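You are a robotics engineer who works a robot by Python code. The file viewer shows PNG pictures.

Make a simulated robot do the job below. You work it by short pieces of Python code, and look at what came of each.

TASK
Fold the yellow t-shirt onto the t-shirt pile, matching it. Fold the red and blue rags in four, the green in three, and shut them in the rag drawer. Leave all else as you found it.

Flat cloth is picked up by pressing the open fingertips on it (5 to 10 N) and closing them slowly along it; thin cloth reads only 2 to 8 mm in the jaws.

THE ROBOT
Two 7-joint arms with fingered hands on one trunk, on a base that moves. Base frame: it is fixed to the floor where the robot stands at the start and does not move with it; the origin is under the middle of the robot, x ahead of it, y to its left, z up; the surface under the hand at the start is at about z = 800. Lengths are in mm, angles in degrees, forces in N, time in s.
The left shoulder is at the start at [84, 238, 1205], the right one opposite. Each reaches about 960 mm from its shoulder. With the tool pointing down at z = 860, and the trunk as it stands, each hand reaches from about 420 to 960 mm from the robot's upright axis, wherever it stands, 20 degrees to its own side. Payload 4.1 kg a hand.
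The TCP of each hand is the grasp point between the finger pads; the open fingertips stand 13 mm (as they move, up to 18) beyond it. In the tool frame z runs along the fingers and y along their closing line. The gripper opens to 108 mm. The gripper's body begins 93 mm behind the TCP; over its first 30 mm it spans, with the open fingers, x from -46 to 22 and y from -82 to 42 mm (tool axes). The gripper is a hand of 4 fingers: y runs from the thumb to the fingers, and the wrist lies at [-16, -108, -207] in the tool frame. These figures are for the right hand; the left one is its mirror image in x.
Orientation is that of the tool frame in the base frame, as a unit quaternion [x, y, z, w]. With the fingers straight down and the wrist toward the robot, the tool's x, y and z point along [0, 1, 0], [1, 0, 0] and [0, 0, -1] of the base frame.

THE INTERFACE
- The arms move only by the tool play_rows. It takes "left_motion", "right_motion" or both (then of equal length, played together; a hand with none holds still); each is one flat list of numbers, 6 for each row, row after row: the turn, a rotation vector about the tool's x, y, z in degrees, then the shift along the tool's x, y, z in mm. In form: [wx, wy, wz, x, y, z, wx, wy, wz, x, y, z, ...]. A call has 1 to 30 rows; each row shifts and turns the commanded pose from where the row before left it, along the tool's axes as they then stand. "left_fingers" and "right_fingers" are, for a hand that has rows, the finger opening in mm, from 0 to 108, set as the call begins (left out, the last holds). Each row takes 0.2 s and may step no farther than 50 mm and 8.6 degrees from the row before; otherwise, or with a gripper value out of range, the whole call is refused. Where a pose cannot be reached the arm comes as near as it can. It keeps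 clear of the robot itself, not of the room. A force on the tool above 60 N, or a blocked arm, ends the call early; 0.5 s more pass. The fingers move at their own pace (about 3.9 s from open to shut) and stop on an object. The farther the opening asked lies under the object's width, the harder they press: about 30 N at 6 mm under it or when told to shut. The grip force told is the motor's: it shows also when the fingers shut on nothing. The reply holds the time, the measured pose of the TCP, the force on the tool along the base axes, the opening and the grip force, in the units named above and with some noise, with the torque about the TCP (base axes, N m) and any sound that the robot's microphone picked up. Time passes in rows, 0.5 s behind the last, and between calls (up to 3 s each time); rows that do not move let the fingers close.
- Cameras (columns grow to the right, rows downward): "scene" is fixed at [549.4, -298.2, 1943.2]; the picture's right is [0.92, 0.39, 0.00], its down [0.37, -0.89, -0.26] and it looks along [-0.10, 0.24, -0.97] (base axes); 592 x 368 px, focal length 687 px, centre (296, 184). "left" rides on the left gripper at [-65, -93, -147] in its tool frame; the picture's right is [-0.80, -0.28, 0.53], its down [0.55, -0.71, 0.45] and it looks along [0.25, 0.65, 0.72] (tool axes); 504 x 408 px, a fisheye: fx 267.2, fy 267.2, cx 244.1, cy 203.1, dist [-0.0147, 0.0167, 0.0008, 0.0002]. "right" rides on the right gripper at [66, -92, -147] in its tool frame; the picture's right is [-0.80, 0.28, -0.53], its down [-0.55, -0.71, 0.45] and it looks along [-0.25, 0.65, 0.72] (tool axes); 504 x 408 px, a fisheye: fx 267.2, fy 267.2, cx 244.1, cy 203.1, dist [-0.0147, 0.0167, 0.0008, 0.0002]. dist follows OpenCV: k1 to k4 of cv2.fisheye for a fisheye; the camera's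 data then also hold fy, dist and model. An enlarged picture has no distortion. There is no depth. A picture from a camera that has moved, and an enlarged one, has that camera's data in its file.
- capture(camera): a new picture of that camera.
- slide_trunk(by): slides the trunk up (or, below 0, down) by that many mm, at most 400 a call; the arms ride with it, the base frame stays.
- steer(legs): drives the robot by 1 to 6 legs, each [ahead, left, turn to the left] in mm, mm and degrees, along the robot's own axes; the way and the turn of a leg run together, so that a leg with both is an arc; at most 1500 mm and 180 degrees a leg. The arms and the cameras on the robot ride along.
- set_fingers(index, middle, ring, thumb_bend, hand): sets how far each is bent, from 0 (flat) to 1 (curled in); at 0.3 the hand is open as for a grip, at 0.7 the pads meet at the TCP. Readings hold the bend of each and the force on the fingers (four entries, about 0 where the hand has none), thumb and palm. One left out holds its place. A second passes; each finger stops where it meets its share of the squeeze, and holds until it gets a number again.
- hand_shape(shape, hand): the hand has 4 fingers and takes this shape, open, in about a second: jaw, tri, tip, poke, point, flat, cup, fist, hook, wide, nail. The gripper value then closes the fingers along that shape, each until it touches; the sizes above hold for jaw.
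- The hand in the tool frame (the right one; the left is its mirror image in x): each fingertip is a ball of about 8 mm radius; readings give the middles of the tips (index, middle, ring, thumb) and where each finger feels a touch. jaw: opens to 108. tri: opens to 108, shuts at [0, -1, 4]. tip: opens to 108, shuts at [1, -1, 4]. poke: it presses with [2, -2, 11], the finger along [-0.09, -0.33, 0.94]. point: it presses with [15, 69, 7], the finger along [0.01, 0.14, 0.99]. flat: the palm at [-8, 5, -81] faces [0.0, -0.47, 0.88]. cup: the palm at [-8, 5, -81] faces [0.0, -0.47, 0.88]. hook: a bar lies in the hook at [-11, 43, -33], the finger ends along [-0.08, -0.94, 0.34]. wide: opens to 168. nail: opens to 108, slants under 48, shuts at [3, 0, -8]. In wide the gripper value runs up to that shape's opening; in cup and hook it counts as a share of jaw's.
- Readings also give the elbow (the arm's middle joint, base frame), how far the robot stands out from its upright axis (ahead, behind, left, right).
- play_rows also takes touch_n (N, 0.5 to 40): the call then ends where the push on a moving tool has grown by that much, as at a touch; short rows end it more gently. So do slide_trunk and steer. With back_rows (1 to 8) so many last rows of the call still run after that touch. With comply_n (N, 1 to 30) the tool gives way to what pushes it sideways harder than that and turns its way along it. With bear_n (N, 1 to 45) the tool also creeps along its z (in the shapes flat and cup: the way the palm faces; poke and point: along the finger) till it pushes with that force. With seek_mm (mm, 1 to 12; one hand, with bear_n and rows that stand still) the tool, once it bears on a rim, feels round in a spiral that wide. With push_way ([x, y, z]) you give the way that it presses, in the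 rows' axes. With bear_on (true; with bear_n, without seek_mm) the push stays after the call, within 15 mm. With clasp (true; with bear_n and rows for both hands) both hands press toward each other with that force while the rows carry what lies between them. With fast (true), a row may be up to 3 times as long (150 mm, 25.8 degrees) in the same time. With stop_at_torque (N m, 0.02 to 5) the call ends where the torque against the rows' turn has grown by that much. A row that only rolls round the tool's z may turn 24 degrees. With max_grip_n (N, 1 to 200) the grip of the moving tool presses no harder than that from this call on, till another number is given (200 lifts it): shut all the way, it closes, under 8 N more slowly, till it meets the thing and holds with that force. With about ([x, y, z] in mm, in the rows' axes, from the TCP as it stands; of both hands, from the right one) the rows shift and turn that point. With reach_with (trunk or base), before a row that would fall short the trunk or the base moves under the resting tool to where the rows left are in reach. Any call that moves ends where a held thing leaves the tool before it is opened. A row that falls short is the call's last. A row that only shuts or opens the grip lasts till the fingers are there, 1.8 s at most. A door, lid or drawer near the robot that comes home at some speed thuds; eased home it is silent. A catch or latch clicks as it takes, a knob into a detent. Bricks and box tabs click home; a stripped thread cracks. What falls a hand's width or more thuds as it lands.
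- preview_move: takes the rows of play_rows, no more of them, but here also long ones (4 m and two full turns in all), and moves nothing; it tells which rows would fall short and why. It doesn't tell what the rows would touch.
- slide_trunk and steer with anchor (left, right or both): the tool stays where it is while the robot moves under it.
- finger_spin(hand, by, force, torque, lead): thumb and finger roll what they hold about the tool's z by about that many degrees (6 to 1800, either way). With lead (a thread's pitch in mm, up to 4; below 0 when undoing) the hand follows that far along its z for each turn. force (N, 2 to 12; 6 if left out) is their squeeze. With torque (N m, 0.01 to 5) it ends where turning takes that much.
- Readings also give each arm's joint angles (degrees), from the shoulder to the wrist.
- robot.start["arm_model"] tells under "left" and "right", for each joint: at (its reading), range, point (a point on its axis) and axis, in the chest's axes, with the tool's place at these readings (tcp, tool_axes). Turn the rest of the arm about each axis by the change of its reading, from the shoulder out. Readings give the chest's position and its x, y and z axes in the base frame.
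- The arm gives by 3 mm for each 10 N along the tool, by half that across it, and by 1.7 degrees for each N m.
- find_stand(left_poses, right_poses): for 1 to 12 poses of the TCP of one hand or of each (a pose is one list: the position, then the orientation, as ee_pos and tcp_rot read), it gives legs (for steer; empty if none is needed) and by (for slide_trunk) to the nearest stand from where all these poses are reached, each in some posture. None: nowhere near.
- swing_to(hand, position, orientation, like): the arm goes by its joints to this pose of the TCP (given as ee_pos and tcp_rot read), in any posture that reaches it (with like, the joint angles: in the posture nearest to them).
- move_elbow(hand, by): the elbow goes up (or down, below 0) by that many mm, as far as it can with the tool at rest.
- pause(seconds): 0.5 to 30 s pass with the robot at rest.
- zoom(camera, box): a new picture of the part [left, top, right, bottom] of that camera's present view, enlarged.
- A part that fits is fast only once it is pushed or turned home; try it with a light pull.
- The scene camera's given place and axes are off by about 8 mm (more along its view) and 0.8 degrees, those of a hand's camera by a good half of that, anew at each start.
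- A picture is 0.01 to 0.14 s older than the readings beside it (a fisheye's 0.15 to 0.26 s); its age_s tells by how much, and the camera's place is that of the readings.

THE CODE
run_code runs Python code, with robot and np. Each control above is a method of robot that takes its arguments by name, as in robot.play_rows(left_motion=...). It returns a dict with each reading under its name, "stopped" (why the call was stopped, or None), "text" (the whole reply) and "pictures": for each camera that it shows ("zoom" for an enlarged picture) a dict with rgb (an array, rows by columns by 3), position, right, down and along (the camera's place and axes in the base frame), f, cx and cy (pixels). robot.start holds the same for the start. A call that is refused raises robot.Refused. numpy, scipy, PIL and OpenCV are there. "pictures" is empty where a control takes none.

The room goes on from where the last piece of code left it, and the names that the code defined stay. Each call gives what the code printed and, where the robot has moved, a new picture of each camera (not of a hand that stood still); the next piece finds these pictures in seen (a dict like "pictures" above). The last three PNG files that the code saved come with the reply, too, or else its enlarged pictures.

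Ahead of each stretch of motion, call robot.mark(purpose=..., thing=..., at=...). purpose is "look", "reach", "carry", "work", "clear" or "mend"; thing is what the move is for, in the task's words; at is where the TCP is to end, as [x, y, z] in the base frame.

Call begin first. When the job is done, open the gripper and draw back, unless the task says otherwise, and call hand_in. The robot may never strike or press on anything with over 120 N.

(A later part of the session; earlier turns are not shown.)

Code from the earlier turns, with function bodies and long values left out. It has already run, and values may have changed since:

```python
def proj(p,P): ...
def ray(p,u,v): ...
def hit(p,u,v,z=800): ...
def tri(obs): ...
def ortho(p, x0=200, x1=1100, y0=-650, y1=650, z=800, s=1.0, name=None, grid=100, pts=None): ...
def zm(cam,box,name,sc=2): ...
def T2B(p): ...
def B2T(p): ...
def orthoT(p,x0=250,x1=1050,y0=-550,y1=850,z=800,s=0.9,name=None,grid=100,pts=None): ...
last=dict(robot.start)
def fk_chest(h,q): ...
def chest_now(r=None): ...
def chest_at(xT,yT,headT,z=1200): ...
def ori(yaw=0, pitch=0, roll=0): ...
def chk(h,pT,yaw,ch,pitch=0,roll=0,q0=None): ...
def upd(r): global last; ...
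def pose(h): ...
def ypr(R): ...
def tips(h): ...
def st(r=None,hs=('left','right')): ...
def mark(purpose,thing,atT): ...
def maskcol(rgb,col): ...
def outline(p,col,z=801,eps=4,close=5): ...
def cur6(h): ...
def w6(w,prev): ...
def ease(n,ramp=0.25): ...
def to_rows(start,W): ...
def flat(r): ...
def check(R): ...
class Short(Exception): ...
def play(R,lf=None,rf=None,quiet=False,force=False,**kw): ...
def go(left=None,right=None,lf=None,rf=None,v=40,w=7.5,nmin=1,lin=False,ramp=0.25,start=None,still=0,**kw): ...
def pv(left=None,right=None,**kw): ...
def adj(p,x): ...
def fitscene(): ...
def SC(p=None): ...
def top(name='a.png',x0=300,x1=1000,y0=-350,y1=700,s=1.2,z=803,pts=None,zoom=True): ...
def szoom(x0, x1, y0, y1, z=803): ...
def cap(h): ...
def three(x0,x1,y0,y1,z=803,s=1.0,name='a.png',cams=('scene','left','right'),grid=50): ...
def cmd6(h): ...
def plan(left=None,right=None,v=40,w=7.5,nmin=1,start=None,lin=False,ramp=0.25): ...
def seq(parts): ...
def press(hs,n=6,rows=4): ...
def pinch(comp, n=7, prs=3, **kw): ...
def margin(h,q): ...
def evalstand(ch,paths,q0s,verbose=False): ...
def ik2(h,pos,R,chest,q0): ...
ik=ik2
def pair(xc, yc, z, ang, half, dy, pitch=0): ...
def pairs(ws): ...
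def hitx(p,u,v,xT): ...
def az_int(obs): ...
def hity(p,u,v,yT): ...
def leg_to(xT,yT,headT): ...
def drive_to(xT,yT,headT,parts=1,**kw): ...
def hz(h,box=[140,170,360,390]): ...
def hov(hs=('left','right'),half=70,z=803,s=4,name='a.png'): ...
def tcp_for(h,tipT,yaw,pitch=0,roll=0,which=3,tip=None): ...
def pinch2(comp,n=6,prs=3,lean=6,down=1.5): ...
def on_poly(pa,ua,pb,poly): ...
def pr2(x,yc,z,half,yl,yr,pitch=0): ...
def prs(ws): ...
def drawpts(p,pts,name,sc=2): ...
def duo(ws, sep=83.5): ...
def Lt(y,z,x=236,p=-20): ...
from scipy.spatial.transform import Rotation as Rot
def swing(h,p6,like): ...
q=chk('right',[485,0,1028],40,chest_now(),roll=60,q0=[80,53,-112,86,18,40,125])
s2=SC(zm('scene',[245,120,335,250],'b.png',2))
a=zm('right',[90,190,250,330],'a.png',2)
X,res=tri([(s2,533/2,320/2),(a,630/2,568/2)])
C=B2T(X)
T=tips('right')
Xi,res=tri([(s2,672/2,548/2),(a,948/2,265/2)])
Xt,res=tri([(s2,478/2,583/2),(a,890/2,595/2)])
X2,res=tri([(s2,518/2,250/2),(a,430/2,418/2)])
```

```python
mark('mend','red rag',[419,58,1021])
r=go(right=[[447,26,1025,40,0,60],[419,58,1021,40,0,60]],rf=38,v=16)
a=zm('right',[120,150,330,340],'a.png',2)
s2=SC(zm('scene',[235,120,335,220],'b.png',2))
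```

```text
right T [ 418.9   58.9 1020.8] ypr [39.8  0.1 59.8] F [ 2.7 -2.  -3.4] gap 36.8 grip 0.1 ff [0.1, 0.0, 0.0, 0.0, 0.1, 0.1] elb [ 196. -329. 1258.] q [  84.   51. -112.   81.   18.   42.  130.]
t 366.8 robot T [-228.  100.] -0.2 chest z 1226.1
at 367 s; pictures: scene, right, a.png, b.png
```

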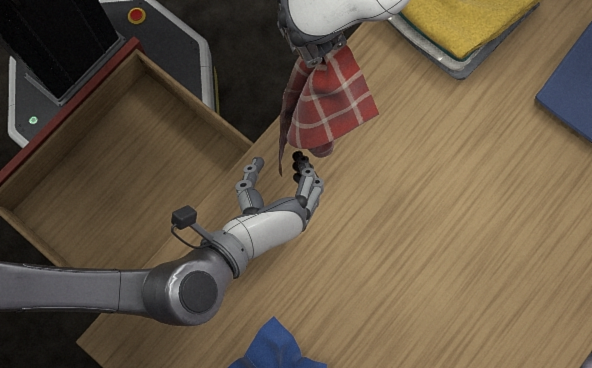

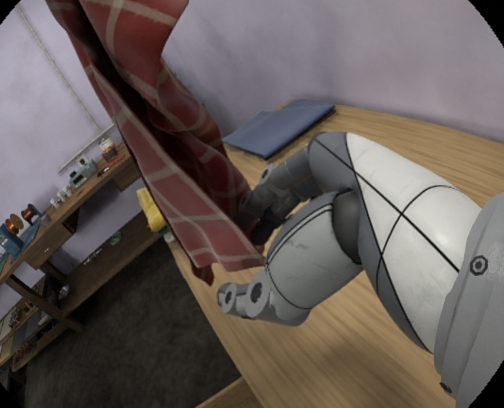

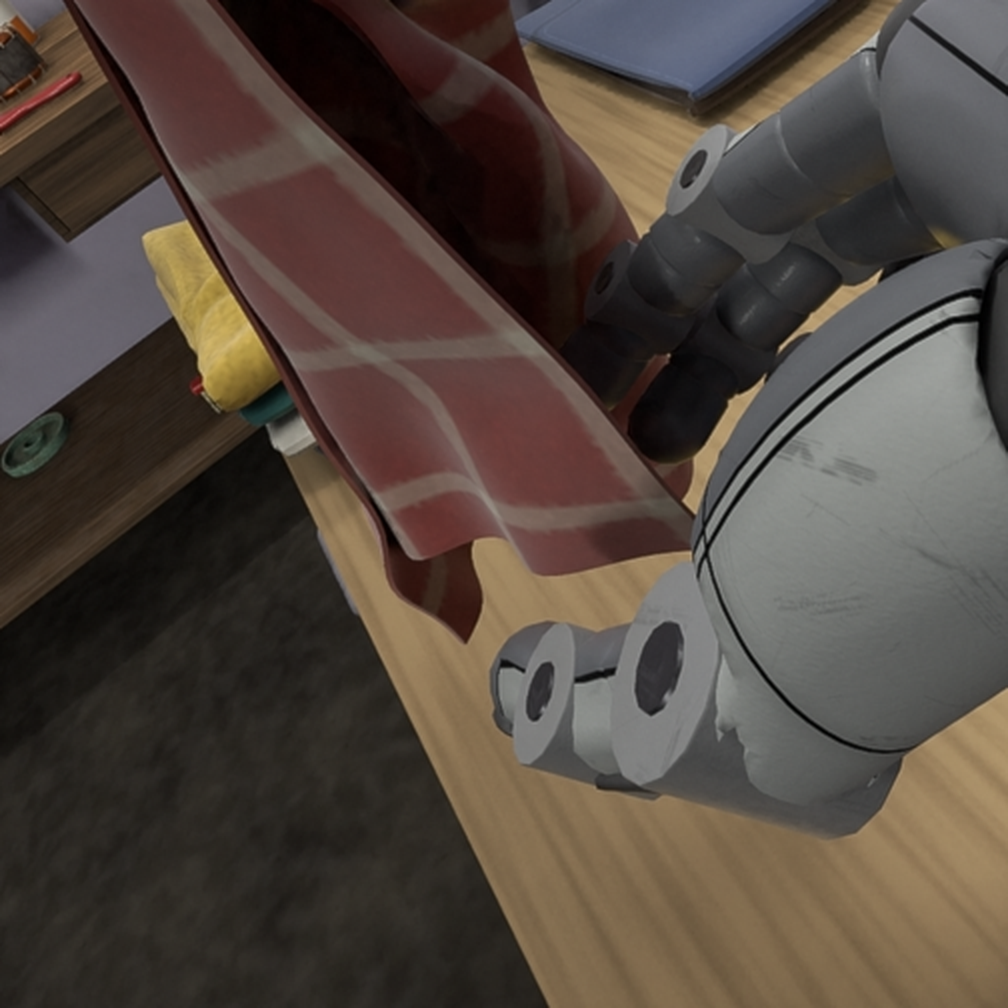

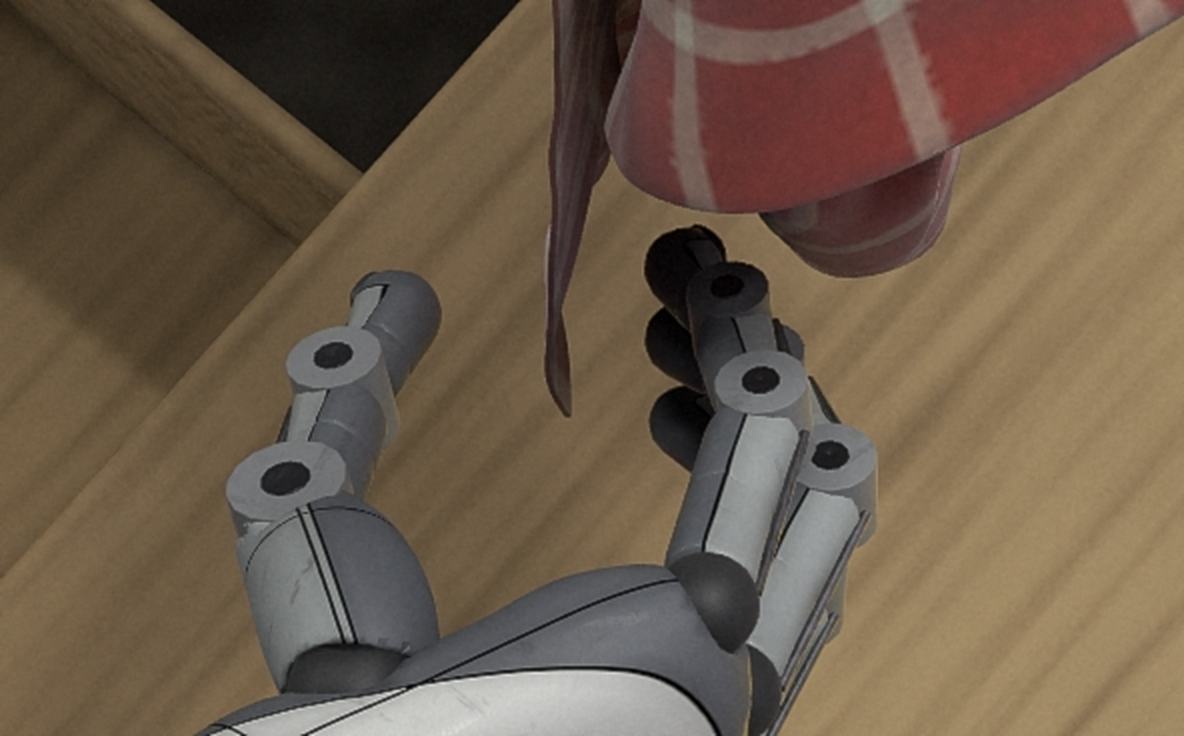

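```python
mark('mend','red rag',[440,-100,1285])
r=upd(robot.play_rows(right_motion=[0]*6*2,right_fingers=0)); st(r,['right'])
r=go(left=[[430,135,1288,-105,0,0],[440,140,1285,-70,0,0]],right=[[425,-10,1110,35,0,45],[438,-85,1220,28,0,18],[440,-100,1285,25,0,0]],v=34,still=2)
a=zm('right',[0,60,330,390],'a.png',2)
s2=SC(zm('scene',[130,0,420,300],'b.png',2))
```

```text
right T [ 419.    59.  1020.8] ypr [39.8  0.1 59.8] F [ 2.7 -2.  -3.4] gap 0.0 grip 30.0 ff [0.0, 0.1, 0.0, 0.1, 0.1, 0.0] elb [ 196. -329. 1258.] q [  84.   51. -112.   81.   18.   42.  130.]
t 369.7 robot T [-228.  100.] -0.2 chest z 1226.1
left T [ 439.4  139.8 1284.7] ypr [-70.3   0.3  -0. ] F [-0.2 -0.5  1. ] gap 2.4 grip 30.4 ff [0.0, 0.0, 0.1, 0.0, 0.0, 0.0] elb [ 202.  484. 1354.] q [ 96.  49. -53.  89. 107. -77.  -4.]
right T [ 440.5  -99.6 1285.5] ypr [25.1 -0.4 -0.1] F [1.8 0.5 2. ] gap 0.0 grip 29.8 ff [0.1, 0.0, 0.0, 0.0, 0.0, 0.0] elb [  46. -300. 1553.] q [ 145.   60. -148.   87.  -28.   38.  168.]
t 373.3 robot T [-228.  100.] -0.2 chest z 1227.7
at 374 s; pictures: scene, right, left, a.png, b.png
```

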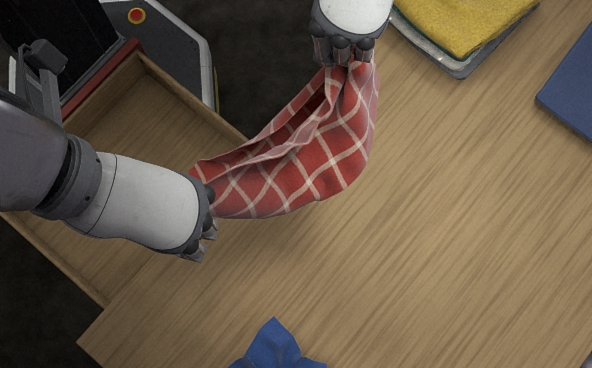

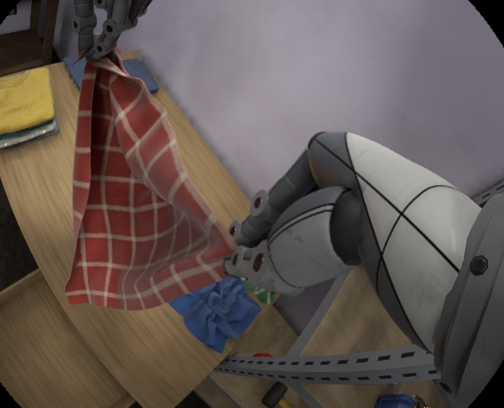

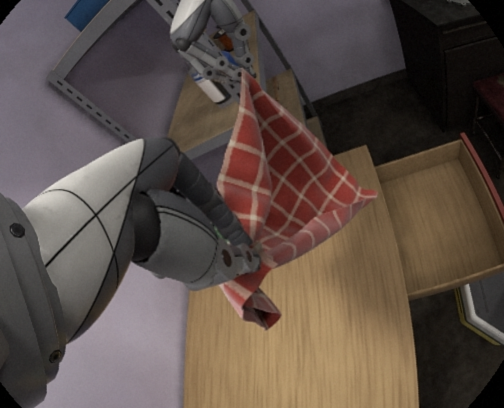

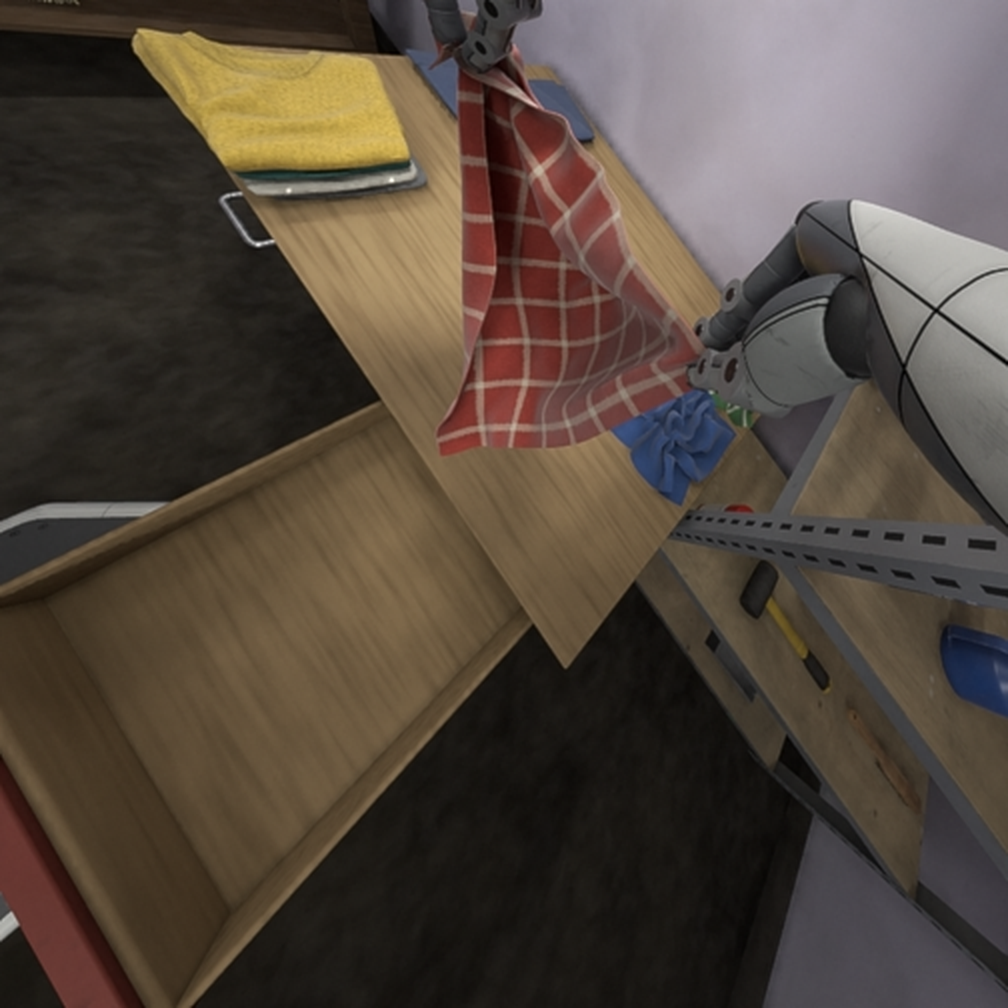

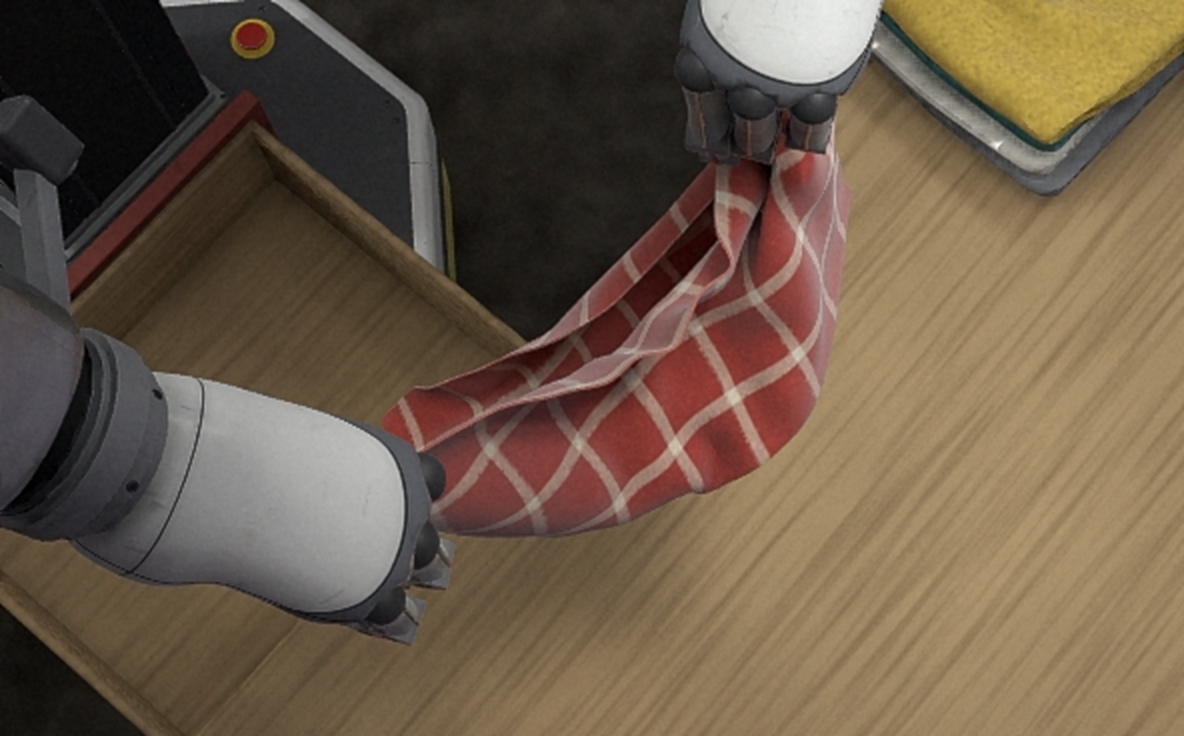

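```python
mark('mend','red rag',[450,20,1080])
r=go(left=[[445,90,1170,-65,0,0],[450,20,1080,-60,0,0]],v=36,quiet=True)
r=go(left=[[450,22,1080,-60,0,0]],lf=44,nmin=2,still=3,quiet=True)
r=go(left=[[465,80,1065,-50,0,-25],[480,110,1020,-35,0,-60]],v=30,still=3)
a=zm('left',[140,40,440,340],'a.png',2)
b=zm('right',[60,160,330,400],'c.png',2)
s2=SC(zm('scene',[150,110,400,330],'b.png',2))
```

```text
left T [ 481.1  109.7 1020.1] ypr [-35.2   0.  -60.2] F [1.3 1.2 1.4] gap 47.2 grip 0.0 ff [0.1, 0.0, 0.1, 0.0, 0.0, 0.0] elb [ 194.  490. 1123.] q [ 61.  38. -47.  75. 119. -54.  13.]
t 382.2 robot T [-228.  100.] -0.2 chest z 1227.8
at 383 s; pictures: scene, left, a.png, c.png, b.png
```

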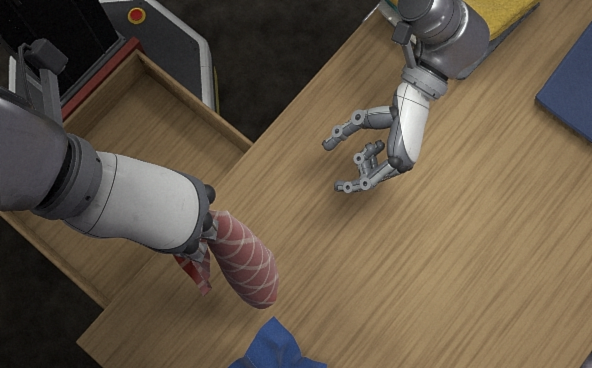

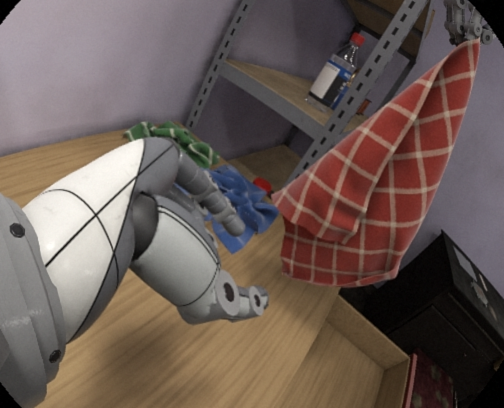

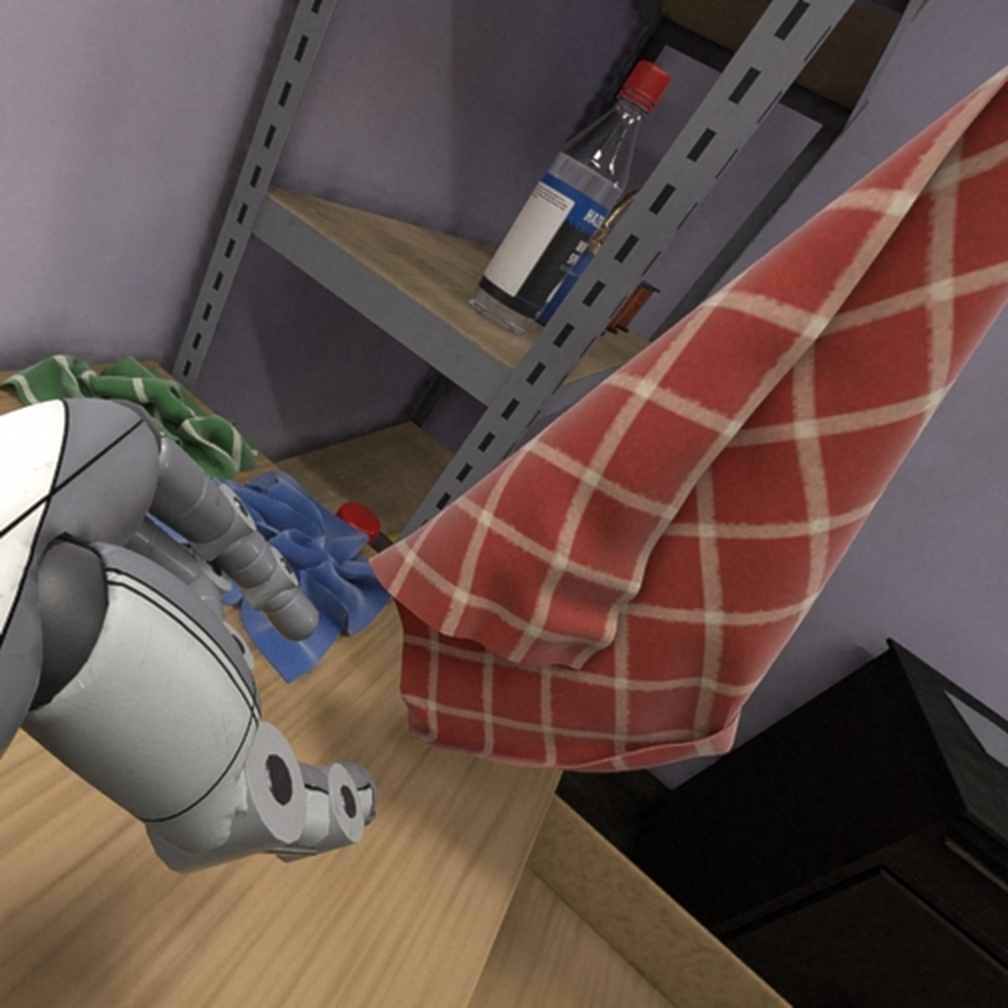

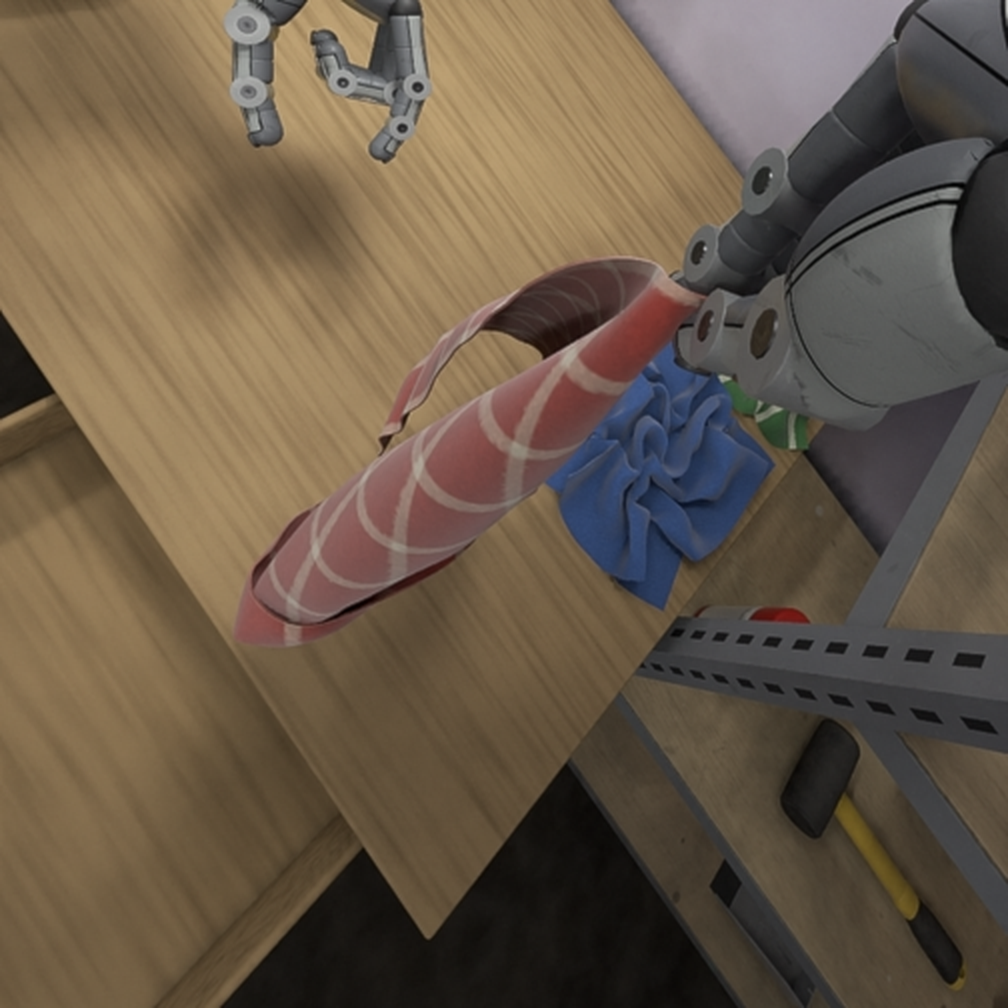

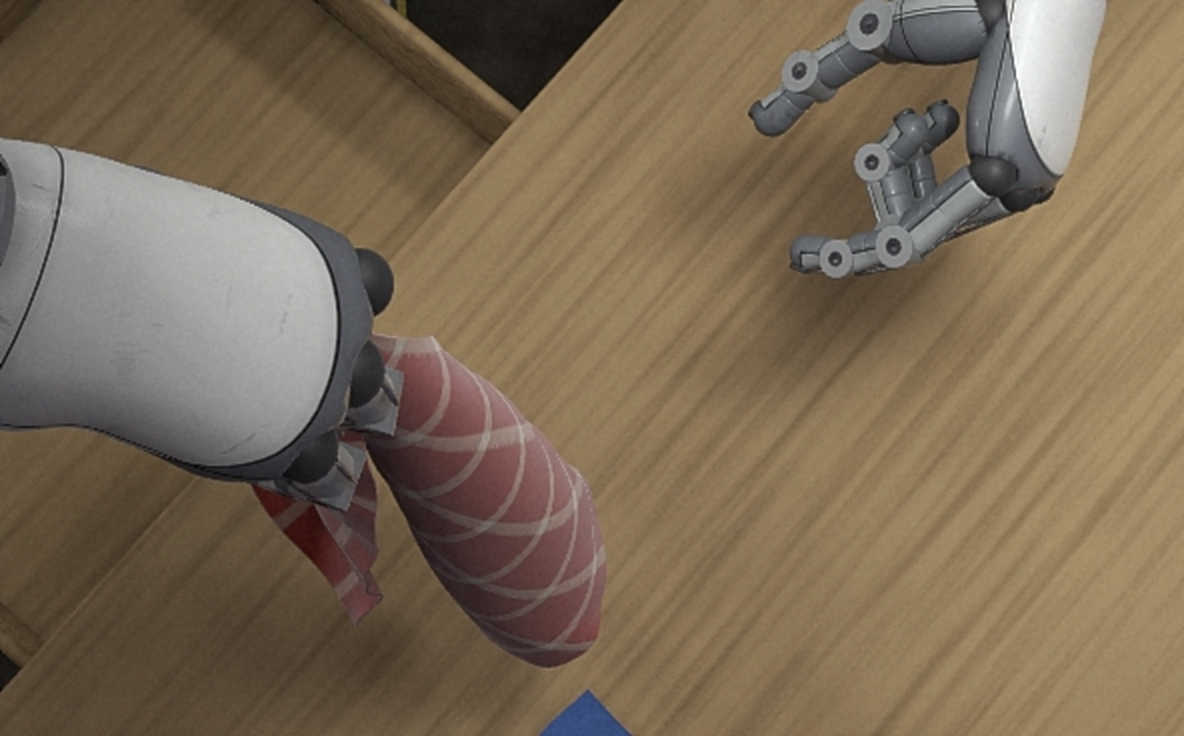

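```python
a2=zm('left',[285,170,405,290],'a.png',2)
b2=zm('right',[145,240,225,320],'b.png',2)
X,res=tri([(a,580/2,668/2),(b,382/2,450/2)]); print(B2T(X).round(1),res)
X,res=tri([(a,605/2,645/2),(b,381/2,438/2)]); print(B2T(X).round(1),res)
X,res=tri([(a,640/2,585/2),(b,404/2,385/2)]); print(B2T(X).round(1),res)
print(tips('left').round())
```

```text
[409.1 -63.9 990.1] [4.5 4.5]
[ 409.1  -59.2 1010.5] [3.4 3.4]
[ 421.6  -45.3 1050.1] [4.8 4.8]
[[ 504.   89. 1018.]
 [ 507.  152. 1036.]
 [ 512.  168. 1027.]
 [ 454.  127. 1016.]]
at 386 s; pictures: a.png, b.png
```

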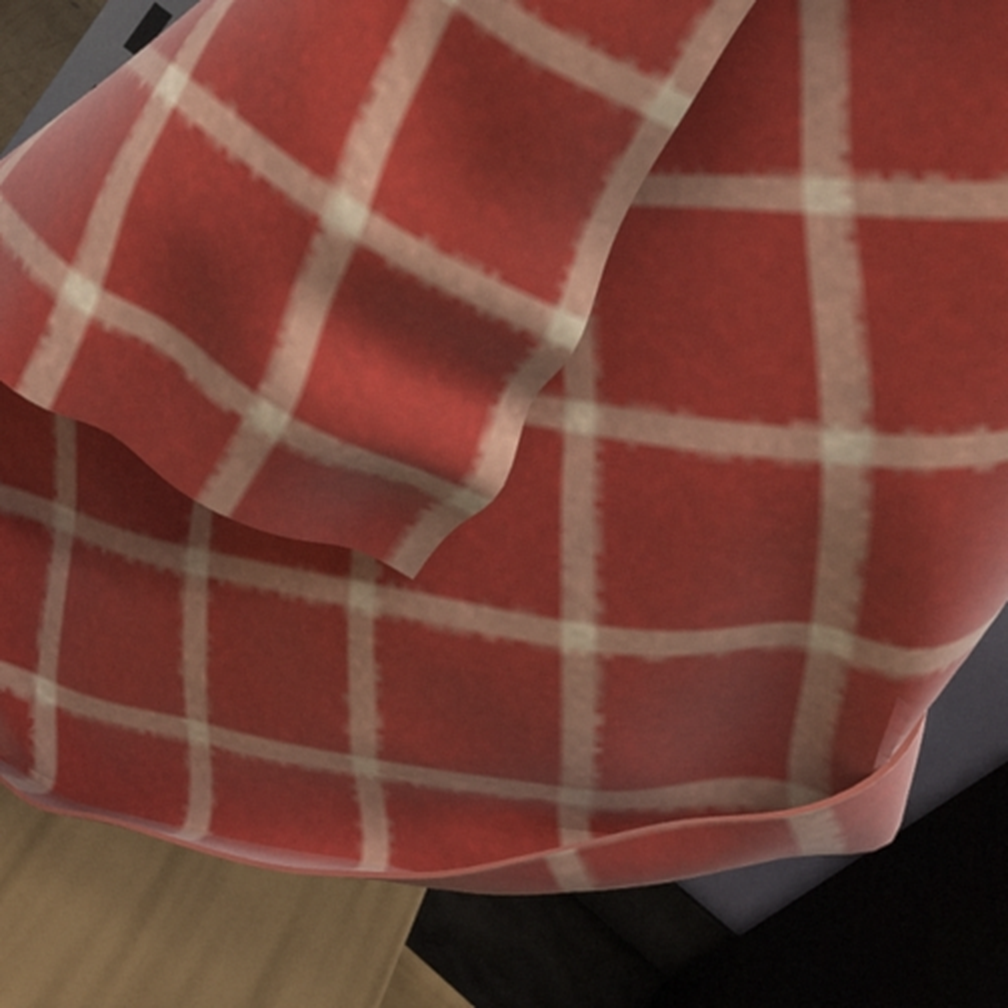

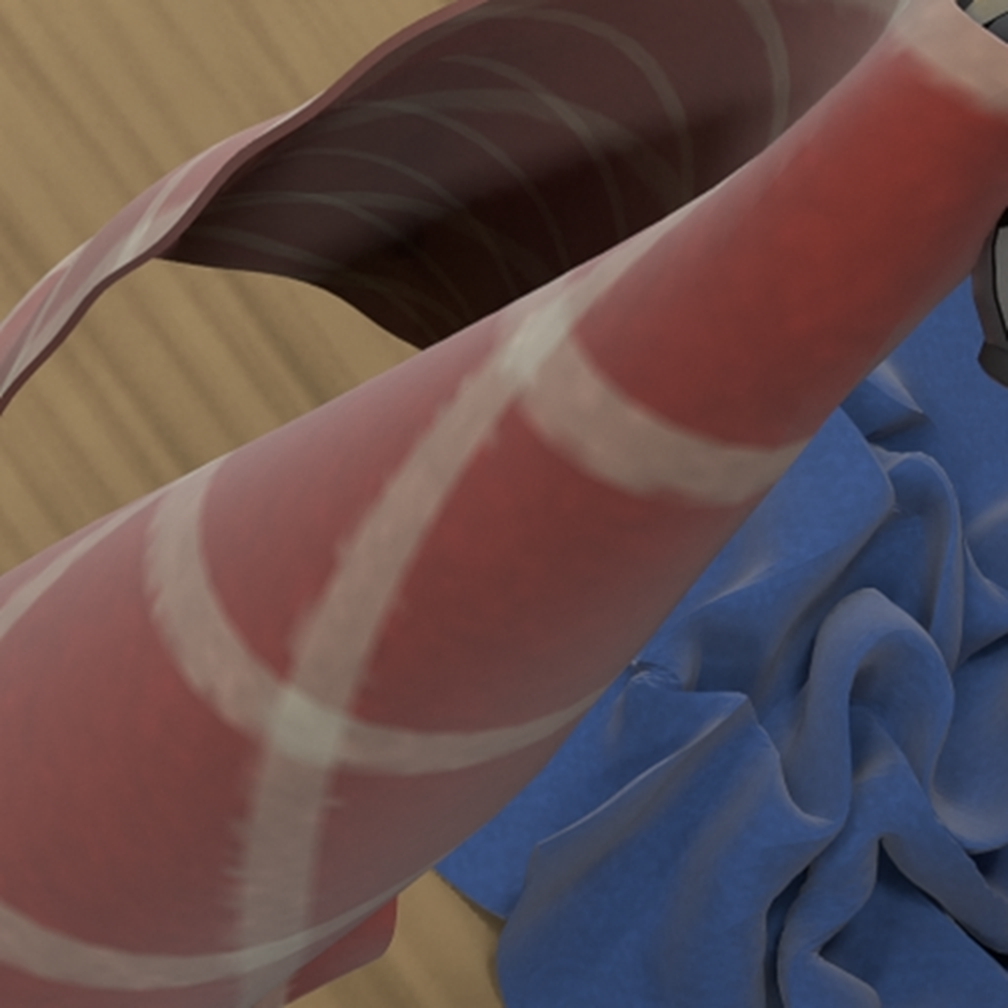

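```python
a3=zm('left',[330,10,504,200],'a.png',2)
b3=zm('right',[110,230,210,330],'b.png',2)
ch=chest_now()
for yw,ro in [(70,-60),(60,-60),(45,-60),(30,-60),(0,-60)]:
    print(B2T(ori(yw,0,ro)[:,2]).round(2),end=' ')
    chk('left',[420,-55,1008],yw,ch,roll=ro,q0=last['left_joint angles'])
```

```text
[ 0.81 -0.3  -0.5 ] left [420, -55, 1008] 70 err 0 0 [ 42. -14. -39.  95. 134. 102. -57.] elbow [ 89. 197. 957.] wrist [ 207.  -93. 1097.]
[ 0.75 -0.43 -0.5 ] left [420, -55, 1008] 60 err 0 0 [ 40.  -8. -39. 101. 143.  96. -61.] elbow [ 93. 231. 947.] wrist [ 204.  -55. 1097.]
[ 0.61 -0.61 -0.5 ] left [420, -55, 1008] 45 err 0 0 [ 36.  -3. -34. 107. 156.  84. -72.] elbow [ 86. 270. 930.] wrist [2.110e+02 1.000e+00 1.097e+03]
[ 0.43 -0.75 -0.5 ] left [420, -55, 1008] 30 err 1 2 [  20.  -23.  -12.  108.  164.   64. -115.] elbow [-20. 172. 906.] wrist [ 228.   44. 1099.]
[-0.   -0.87 -0.5 ] left [420, -55, 1008] 0 err 0 0 [ 116.   18. -130.  103.  164.   42.   46.] elbow [ 218.  264. 1396.] wrist [ 312.  132. 1097.]
at 386 s; pictures: a.png, b.png
```

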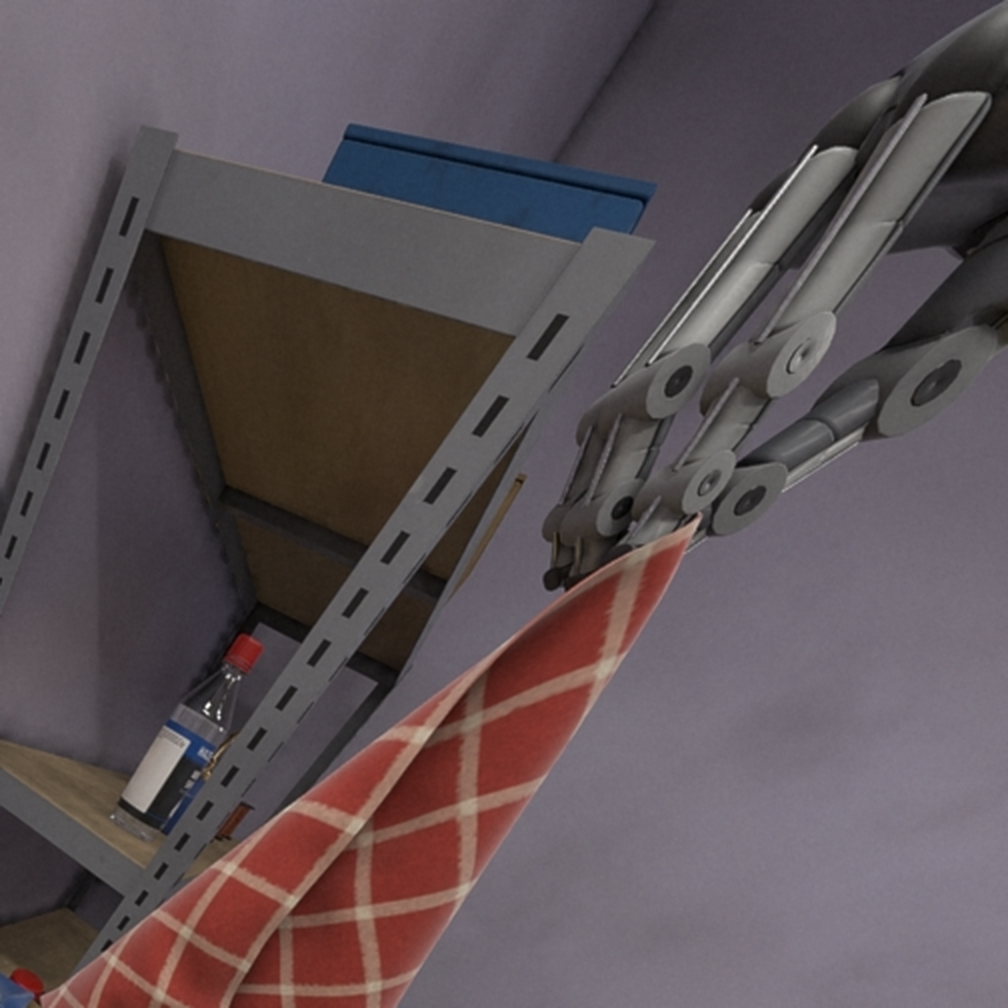

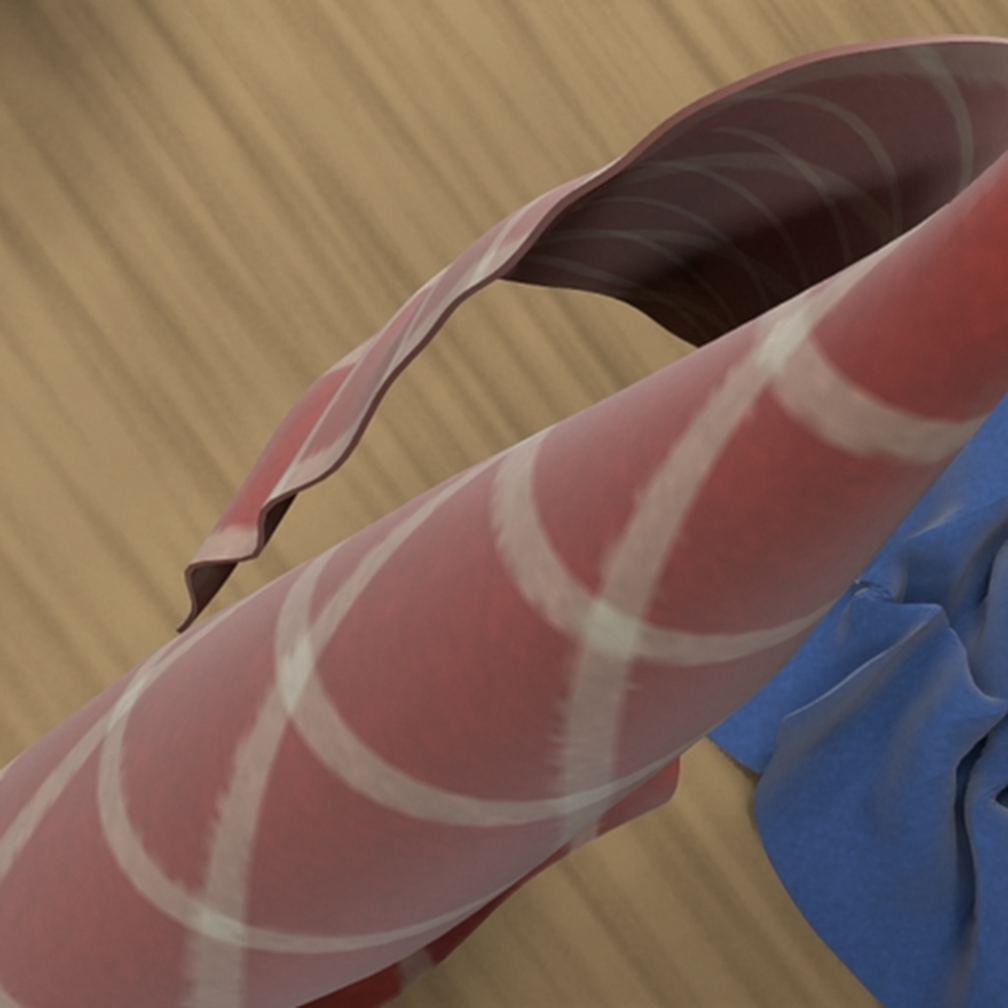

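```python
for k in last:
    if 'allow' in k: print(k,last[k])
for uv,z in [((180,630),990),((300,492),985),((500,280),975),((700,345),960)]:
    print(B2T(hit(b3,uv[0]/2,uv[1]/2,z)).round())
ch=chest_now(); q0=np.array(last['right_joint angles'])
def fkT(h,q,ch):
    p,R,pts=fk_chest(h,q); return B2T(ch[0]+ch[1]@p), ch[1]@R, B2T(ch[0]+pts@ch[1].T)
for tgt,yw in [([500,-60,1260],-50),([500,-30,1260],-70),([470,-60,1260],-30)]:
    q1=chk('right',tgt,yw,ch,q0=[89,61,-54,110,80,-83,49])
    for t in np.linspace(0,1,6):
        p,R,pts=fkT('right',q0+(q1-q0)*t,ch); print('   ',p.round(),B2T(R[:,2]).round(2))
```

```text
left joints allow a turn about the tool's z of [50.0, -110.0]
right joints allow a turn about the tool's z of [0.0, -100.0]
[412. -63. 990.]
[441. -54. 985.]
[498. -41. 975.]
[531. -77. 960.]
right [500, -60, 1260] -50 err 0 0 [115.  45. -92.  87.  85. -98. 109.] elbow [ 184. -238. 1441.] wrist [ 418.   12. 1467.]
    [ 436.  -99. 1288.] [-0.   -0.01 -1.  ]
    [ 511.   23. 1382.] [ 0.34  0.37 -0.87]
    [ 575.   48. 1462.] [ 0.6   0.49 -0.63]
    [ 617.    4. 1456.] [ 0.72  0.34 -0.6 ]
    [ 599.  -44. 1364.] [ 0.54  0.13 -0.83]
    [ 500.  -60. 1260.] [ 0.  0. -1.]
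right [500, -30, 1260] -70 err 0 0 [ 122.   34. -104.   74.  100. -102.  123.] elbow [ 185. -156. 1467.] wrist [ 448.   66. 1467.]
    [ 436.  -99. 1288.] [-0.   -0.01 -1.  ]
    [ 526.   23. 1400.] [ 0.36  0.39 -0.85]
    [ 599.   45. 1490.] [ 0.64  0.49 -0.59]
    [ 6.420e+02 -1.000e+00  1.481e+03] [ 0.77  0.31 -0.55]
    [ 616.  -40. 1375.] [ 0.58  0.09 -0.81]
    [ 500.  -30. 1260.] [ 0.  0. -1.]
right [470, -60, 1260] -30 err 0 0 [107.  54. -80. 101.  78. -96.  97.] elbow [ 174. -298. 1412.] wrist [ 368.  -20. 1467.]
    [ 436.  -99. 1288.] [-0.   -0.01 -1.  ]
    [ 494.   30. 1366.] [ 0.3   0.37 -0.88]
    [ 545.   63. 1436.] [ 0.54  0.51 -0.66]
    [ 580.   25. 1431.] [ 0.66  0.39 -0.64]
    [ 562.  -26. 1350.] [ 0.49  0.19 -0.85]
    [ 470.  -60. 1260.] [ 0.  0. -1.]
at 386 s; pictures: none, as the robot has not moved
```

```python
q1=chk('right',[470,-75,1275],-80,ch,q0=[122,34,-104,74,100,-102,123])
for t in np.linspace(0,1,6):
    p,R,pts=fkT('right',q0+(q1-q0)*t,ch); print('   ',p.round(),B2T(R[:,2]).round(2))
mark('mend','red rag',[470,-75,1275])
r=swing('right',[470,-75,1275,-80,0,0],q1)
a=zm('left',[200,100,440,340],'a.png',2)
b=zm('right',[90,190,290,390],'b.png',2)
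```

```text
right [470, -75, 1275] -80 err 0 0 [ 132.   35. -121.   78.  114.  -96.  127.] elbow [ 145. -152. 1519.] wrist [ 435.   29. 1482.]
    [ 436.  -99. 1288.] [-0.   -0.01 -1.  ]
    [ 522.    9. 1401.] [ 0.34  0.39 -0.86]
    [ 596.   15. 1488.] [ 0.62  0.48 -0.61]
    [ 633.  -43. 1479.] [ 0.76  0.29 -0.59]
    [ 595.  -87. 1379.] [ 0.57  0.06 -0.82]
    [ 470.  -75. 1275.] [ 0.  0. -1.]
Traceback (most recent call last):
  File "code141", line 5, in <module>
    r=swing('right',[470,-75,1275,-80,0,0],q1)
  File "code132", line 3, in swing
    r=upd(robot.swing_to(hand=h,position=[float(v) for v in T2B(p6[:3])],orientation=[float(v) for v in Rot.from_matrix(ori(*p6[3:])).as_quat()],like=[float(v) for v in like])); st(r,[h]); return r
          ~~~~~~~~~~~~~~^^^^^^^^^^^^^^^^^^^^^^^^^^^^^^^^^^^^^^^^^^^^^^^^^^^^^^^^^^^^^^^^^^^^^^^^^^^^^^^^^^^^^^^^^^^^^^^^^^^^^^^^^^^^^^^^^^^^^^^^^^^^^^^^^^^^^^^^^^^^^^^^^^^^^^^
Refused: it found no way there; nothing moved
at 386 s; pictures: scene
```

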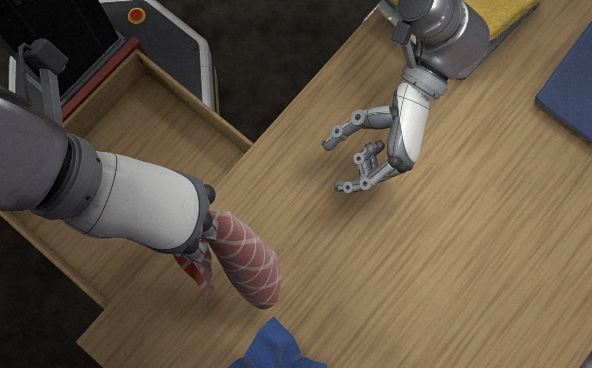

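```python
def dev(h,q0,q1,ch):
    P=np.array([fkT(h,q0+(q1-q0)*t,ch)[0] for t in np.linspace(0,1,11)])
    d=P[-1]-P[0]; t=np.clip((P-P[0])@d/max(d@d,1),0,1)
    return np.linalg.norm(P-P[0]-t[:,None]*d,axis=1).max(),P
out=[]
for x in (450,520,580):
  for y in (-150,-50,40):
    for z in (1200,1280,1360):
      for yw in (-70,-30,10):
        for qi in ([122,34,-104,74,100,-102,123],[140,45,-140,85,100,-70,110]):
            q,e,ea,pts=ik('right',T2B([x,y,z]),ori(yw,0,0),ch,qi)
            if e<2 and ea<1 and q[5]<0: out.append((round(dev('right',q0,q,ch)[0]),x,y,z,yw,q.round().tolist()))
out.sort()
for o in out[:14]: print(o)
print([o for o in out if o[4]==-70][:5])
```

```text
(126, 450, -150, 1200, 10, [129.0, 70.0, -124.0, 112.0, 89.0, -42.0, 57.0])
(143, 450, -150, 1200, 10, [111.0, 75.0, -99.0, 113.0, 83.0, -55.0, 56.0])
(155, 450, -150, 1200, -30, [131.0, 61.0, -125.0, 112.0, 84.0, -64.0, 102.0])
(155, 450, -50, 1200, 10, [131.0, 59.0, -124.0, 112.0, 86.0, -41.0, 71.0])
(161, 450, 40, 1200, 10, [133.0, 47.0, -123.0, 109.0, 88.0, -41.0, 79.0])
(162, 520, -150, 1200, 10, [124.0, 62.0, -123.0, 96.0, 98.0, -40.0, 46.0])
(168, 450, 40, 1280, 10, [137.0, 49.0, -117.0, 102.0, 102.0, -48.0, 66.0])
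(169, 450, -150, 1200, -30, [117.0, 66.0, -105.0, 113.0, 78.0, -77.0, 100.0])
(171, 520, -50, 1200, 10, [126.0, 52.0, -122.0, 97.0, 96.0, -39.0, 58.0])
(173, 520, 40, 1200, 10, [127.0, 42.0, -120.0, 93.0, 97.0, -41.0, 65.0])
(175, 450, -50, 1200, 10, [112.0, 64.0, -97.0, 113.0, 80.0, -59.0, 68.0])
(175, 450, -50, 1360, 10, [139.0, 58.0, -114.0, 96.0, 110.0, -57.0, 48.0])
(175, 450, 40, 1360, 10, [139.0, 49.0, -111.0, 92.0, 110.0, -58.0, 56.0])
(176, 450, -50, 1280, 10, [137.0, 59.0, -121.0, 106.0, 102.0, -47.0, 58.0])
[(209, 450, -150, 1200, -70, [131.0, 49.0, -126.0, 100.0, 102.0, -83.0, 129.0]), (216, 450, -150, 1200, -70, [123.0, 53.0, -114.0, 100.0, 96.0, -92.0, 130.0]), (243, 520, -150, 1360, -70, [132.0, 37.0, -125.0, 60.0, 111.0, -94.0, 100.0]), (245, 450, -50, 1200, -70, [133.0, 36.0, -125.0, 94.0, 111.0, -83.0, 132.0]), (246, 520, -150, 1200, -70, [125.0, 41.0, -125.0, 81.0, 103.0, -82.0, 119.0])]
at 386 s; pictures: none, as the robot has not moved
```

```python
q1=chk('right',[450,-120,1280],-10,ch,q0=[137,62,-125,105,98,-52,70]); print(dev('right',q0,q1,ch)[0])
mark('mend','red rag',[470,-75,1280])
r=swing('right',[450,-120,1280,-10,0,0],q1)
r=go(right=[[470,-75,1280,-80,0,0]],w=6.5,still=3)
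a=zm('left',[200,100,440,340],'a.png',2)
b=zm('right',[90,190,290,390],'b.png',2)
```

```text
right [450, -120, 1280] -10 err 0 0 [ 137.   63. -123.  107.   95.  -57.   75.] elbow [  64. -317. 1530.] wrist [ 341. -117. 1487.]
190.8058158946321
Traceback (most recent call last):
  File "code143", line 3, in <module>
    r=swing('right',[450,-120,1280,-10,0,0],q1)
  File "code132", line 3, in swing
    r=upd(robot.swing_to(hand=h,position=[float(v) for v in T2B(p6[:3])],orientation=[float(v) for v in Rot.from_matrix(ori(*p6[3:])).as_quat()],like=[float(v) for v in like])); st(r,[h]); return r
          ~~~~~~~~~~~~~~^^^^^^^^^^^^^^^^^^^^^^^^^^^^^^^^^^^^^^^^^^^^^^^^^^^^^^^^^^^^^^^^^^^^^^^^^^^^^^^^^^^^^^^^^^^^^^^^^^^^^^^^^^^^^^^^^^^^^^^^^^^^^^^^^^^^^^^^^^^^^^^^^^^^^^^
Refused: it found no way there; nothing moved
at 386 s; pictures: scene
```

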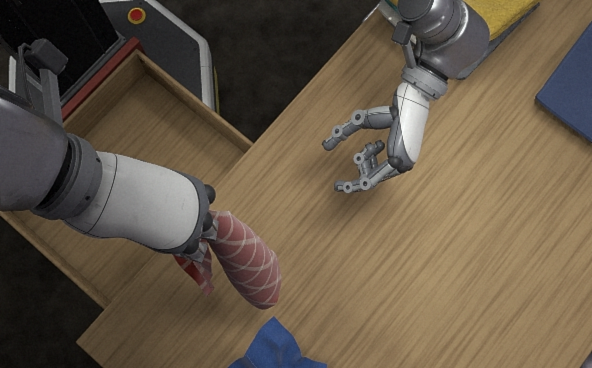

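```python
def to6(pT,RB):
    # inverse of ori by a small fit
    from scipy.optimize import least_squares
    return pT,RB
def rows_from_poses(h,poses):
    p=np.array(last[h+'_ee_pos'],float); R=Rot.from_quat(last[h+'_tcp_rot']).as_matrix(); out=[]
    for pT,RB in poses:
        pb=T2B(pT); w=np.degrees(Rot.from_matrix(R.T@RB).as_rotvec()); out.append(np.r_[w,R.T@(pb-p)]); p=pb; R=RB
    return np.array(out)
q2=chk('right',[470,-75,1280],-80,ch,q0=[132,35,-121,78,114,-96,127])
p0=cur6('right')[:3]; p1=np.array([470,-75,1280.])
for keep in (1,0.5,0):
    poses=[]; N=26
    for t in np.linspace(0,1,N+1)[1:]:
        p,R,_=fkT('right',q0+(q2-q0)*t,ch); lin=p0+(p1-p0)*t
        poses.append((lin+(p-lin)*keep if t<1 else p1,R))
    Rr=rows_from_poses('right',poses)
    print(keep,np.abs(Rr[:,:3]).max().round(1),np.linalg.norm(Rr[:,:3],axis=1).max().round(1),np.linalg.norm(Rr[:,3:],axis=1).max().round(1),check({'right':Rr})[1][:400])
```

```text
right [470, -75, 1280] -80 err 0 0 [ 134.   34. -124.   77.  117.  -95.  126.] elbow [ 140. -143. 1525.] wrist [ 435.   29. 1487.]
1 7.3 7.7 37.5 every row is in reach
right fingertips at the last pose, as now bent (base frame): [[439.0, -211.0, 1275.0], [420.0, -205.0, 1275.0], [401.0, -204.0, 1280.0], [432.0, -202.0, 1277.0]]
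0.5 7.3 7.7 19.2 every row is in reach
right fingertips at the last pose, as now bent (base frame): [[439.0, -211.0, 1275.0], [420.0, -205.0, 1275.0], [401.0, -204.0, 1280.0], [432.0, -202.0, 1277.0]]
0 7.3 7.7 1.5 every row is in reach
right fingertips at the last pose, as now bent (base frame): [[439.0, -211.0, 1275.0], [420.0, -205.0, 1275.0], [401.0, -204.0, 1280.0], [432.0, -202.0, 1277.0]]
at 386 s; pictures: scene
```

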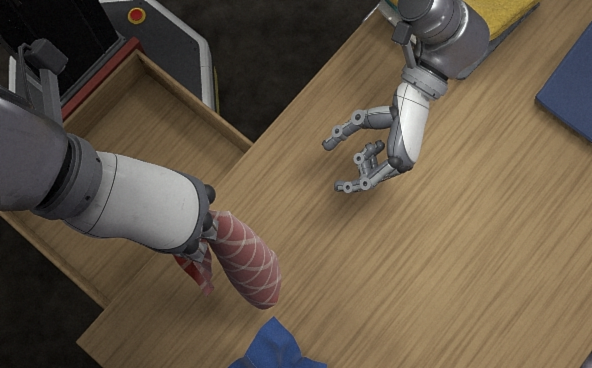

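```python
from scipy.spatial.transform import Slerp
Ra=Rot.from_quat(last['right_tcp_rot']); Rb=Rot.from_matrix(ori(-80,0,0)); sl=Slerp([0,1],Rot.concatenate([Ra,Rb]))
cands={}
for k in (0,0.3,0.5,0.75,1):
    poses=[]; N=24 if k>0.6 else 20
    for t in np.linspace(0,1,N+1)[1:]:
        p,R,_=fkT('right',q0+(q2-q0)*t,ch); Rl=sl(t).as_matrix()
        Rm=Rl@Rot.from_rotvec(Rot.from_matrix(Rl.T@R).as_rotvec()*(k if t<1 else 0)).as_matrix()
        poses.append((p0+(p1-p0)*t,Rm))
    Rr=rows_from_poses('right',poses); cands[k]=Rr
    print(k,np.linalg.norm(Rr[:,:3],axis=1).max().round(1),check({'right':Rr})[1][:250].split('\n')[0])
```

```text
0 5.3 right hand would fall short: row 2, 3, 4, 5, 6, 7, 8, 9, 10, 11, 12, 13, 14, 15, 16, 17, 18, 19, 20 (row 2: joint 3, 7 at its end (1 is at the shoulder); short by 2.0 mm and 5.0 degrees; another posture of the arm reaches the last pose; with reach_wi
0.3 6.1 right hand would fall short: row 2, 3, 4, 5, 6, 7, 8, 9, 10, 11, 12, 13, 14, 15, 16, 17, 18, 19, 20 (row 2: joint 3, 7 at its end (1 is at the shoulder); short by 3.0 mm and 6.0 degrees; another posture of the arm reaches the last pose; with reach_wi
0.5 6.6 right hand would fall short: row 2, 3, 4, 5, 6, 7, 8, 9, 10, 11, 12, 13, 14, 15, 16, 17, 18, 19, 20 (row 2: joint 3, 7 at its end (1 is at the shoulder); short by 2.0 mm and 4.0 degrees; another posture of the arm reaches the last pose; with reach_wi
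0.75 6.6 right hand would fall short: row 4, 5, 6, 7, 8, 9, 10, 11, 12, 13, 14, 15, 16, 17, 18, 19, 20, 21, 22, 23, 24 (row 4: joint 3, 7 at its end (1 is at the shoulder); short by 2.0 mm and 6.0 degrees; another posture of the arm reaches the last pose; wit
1 8.4 every row is in reach
at 386 s; pictures: scene
```

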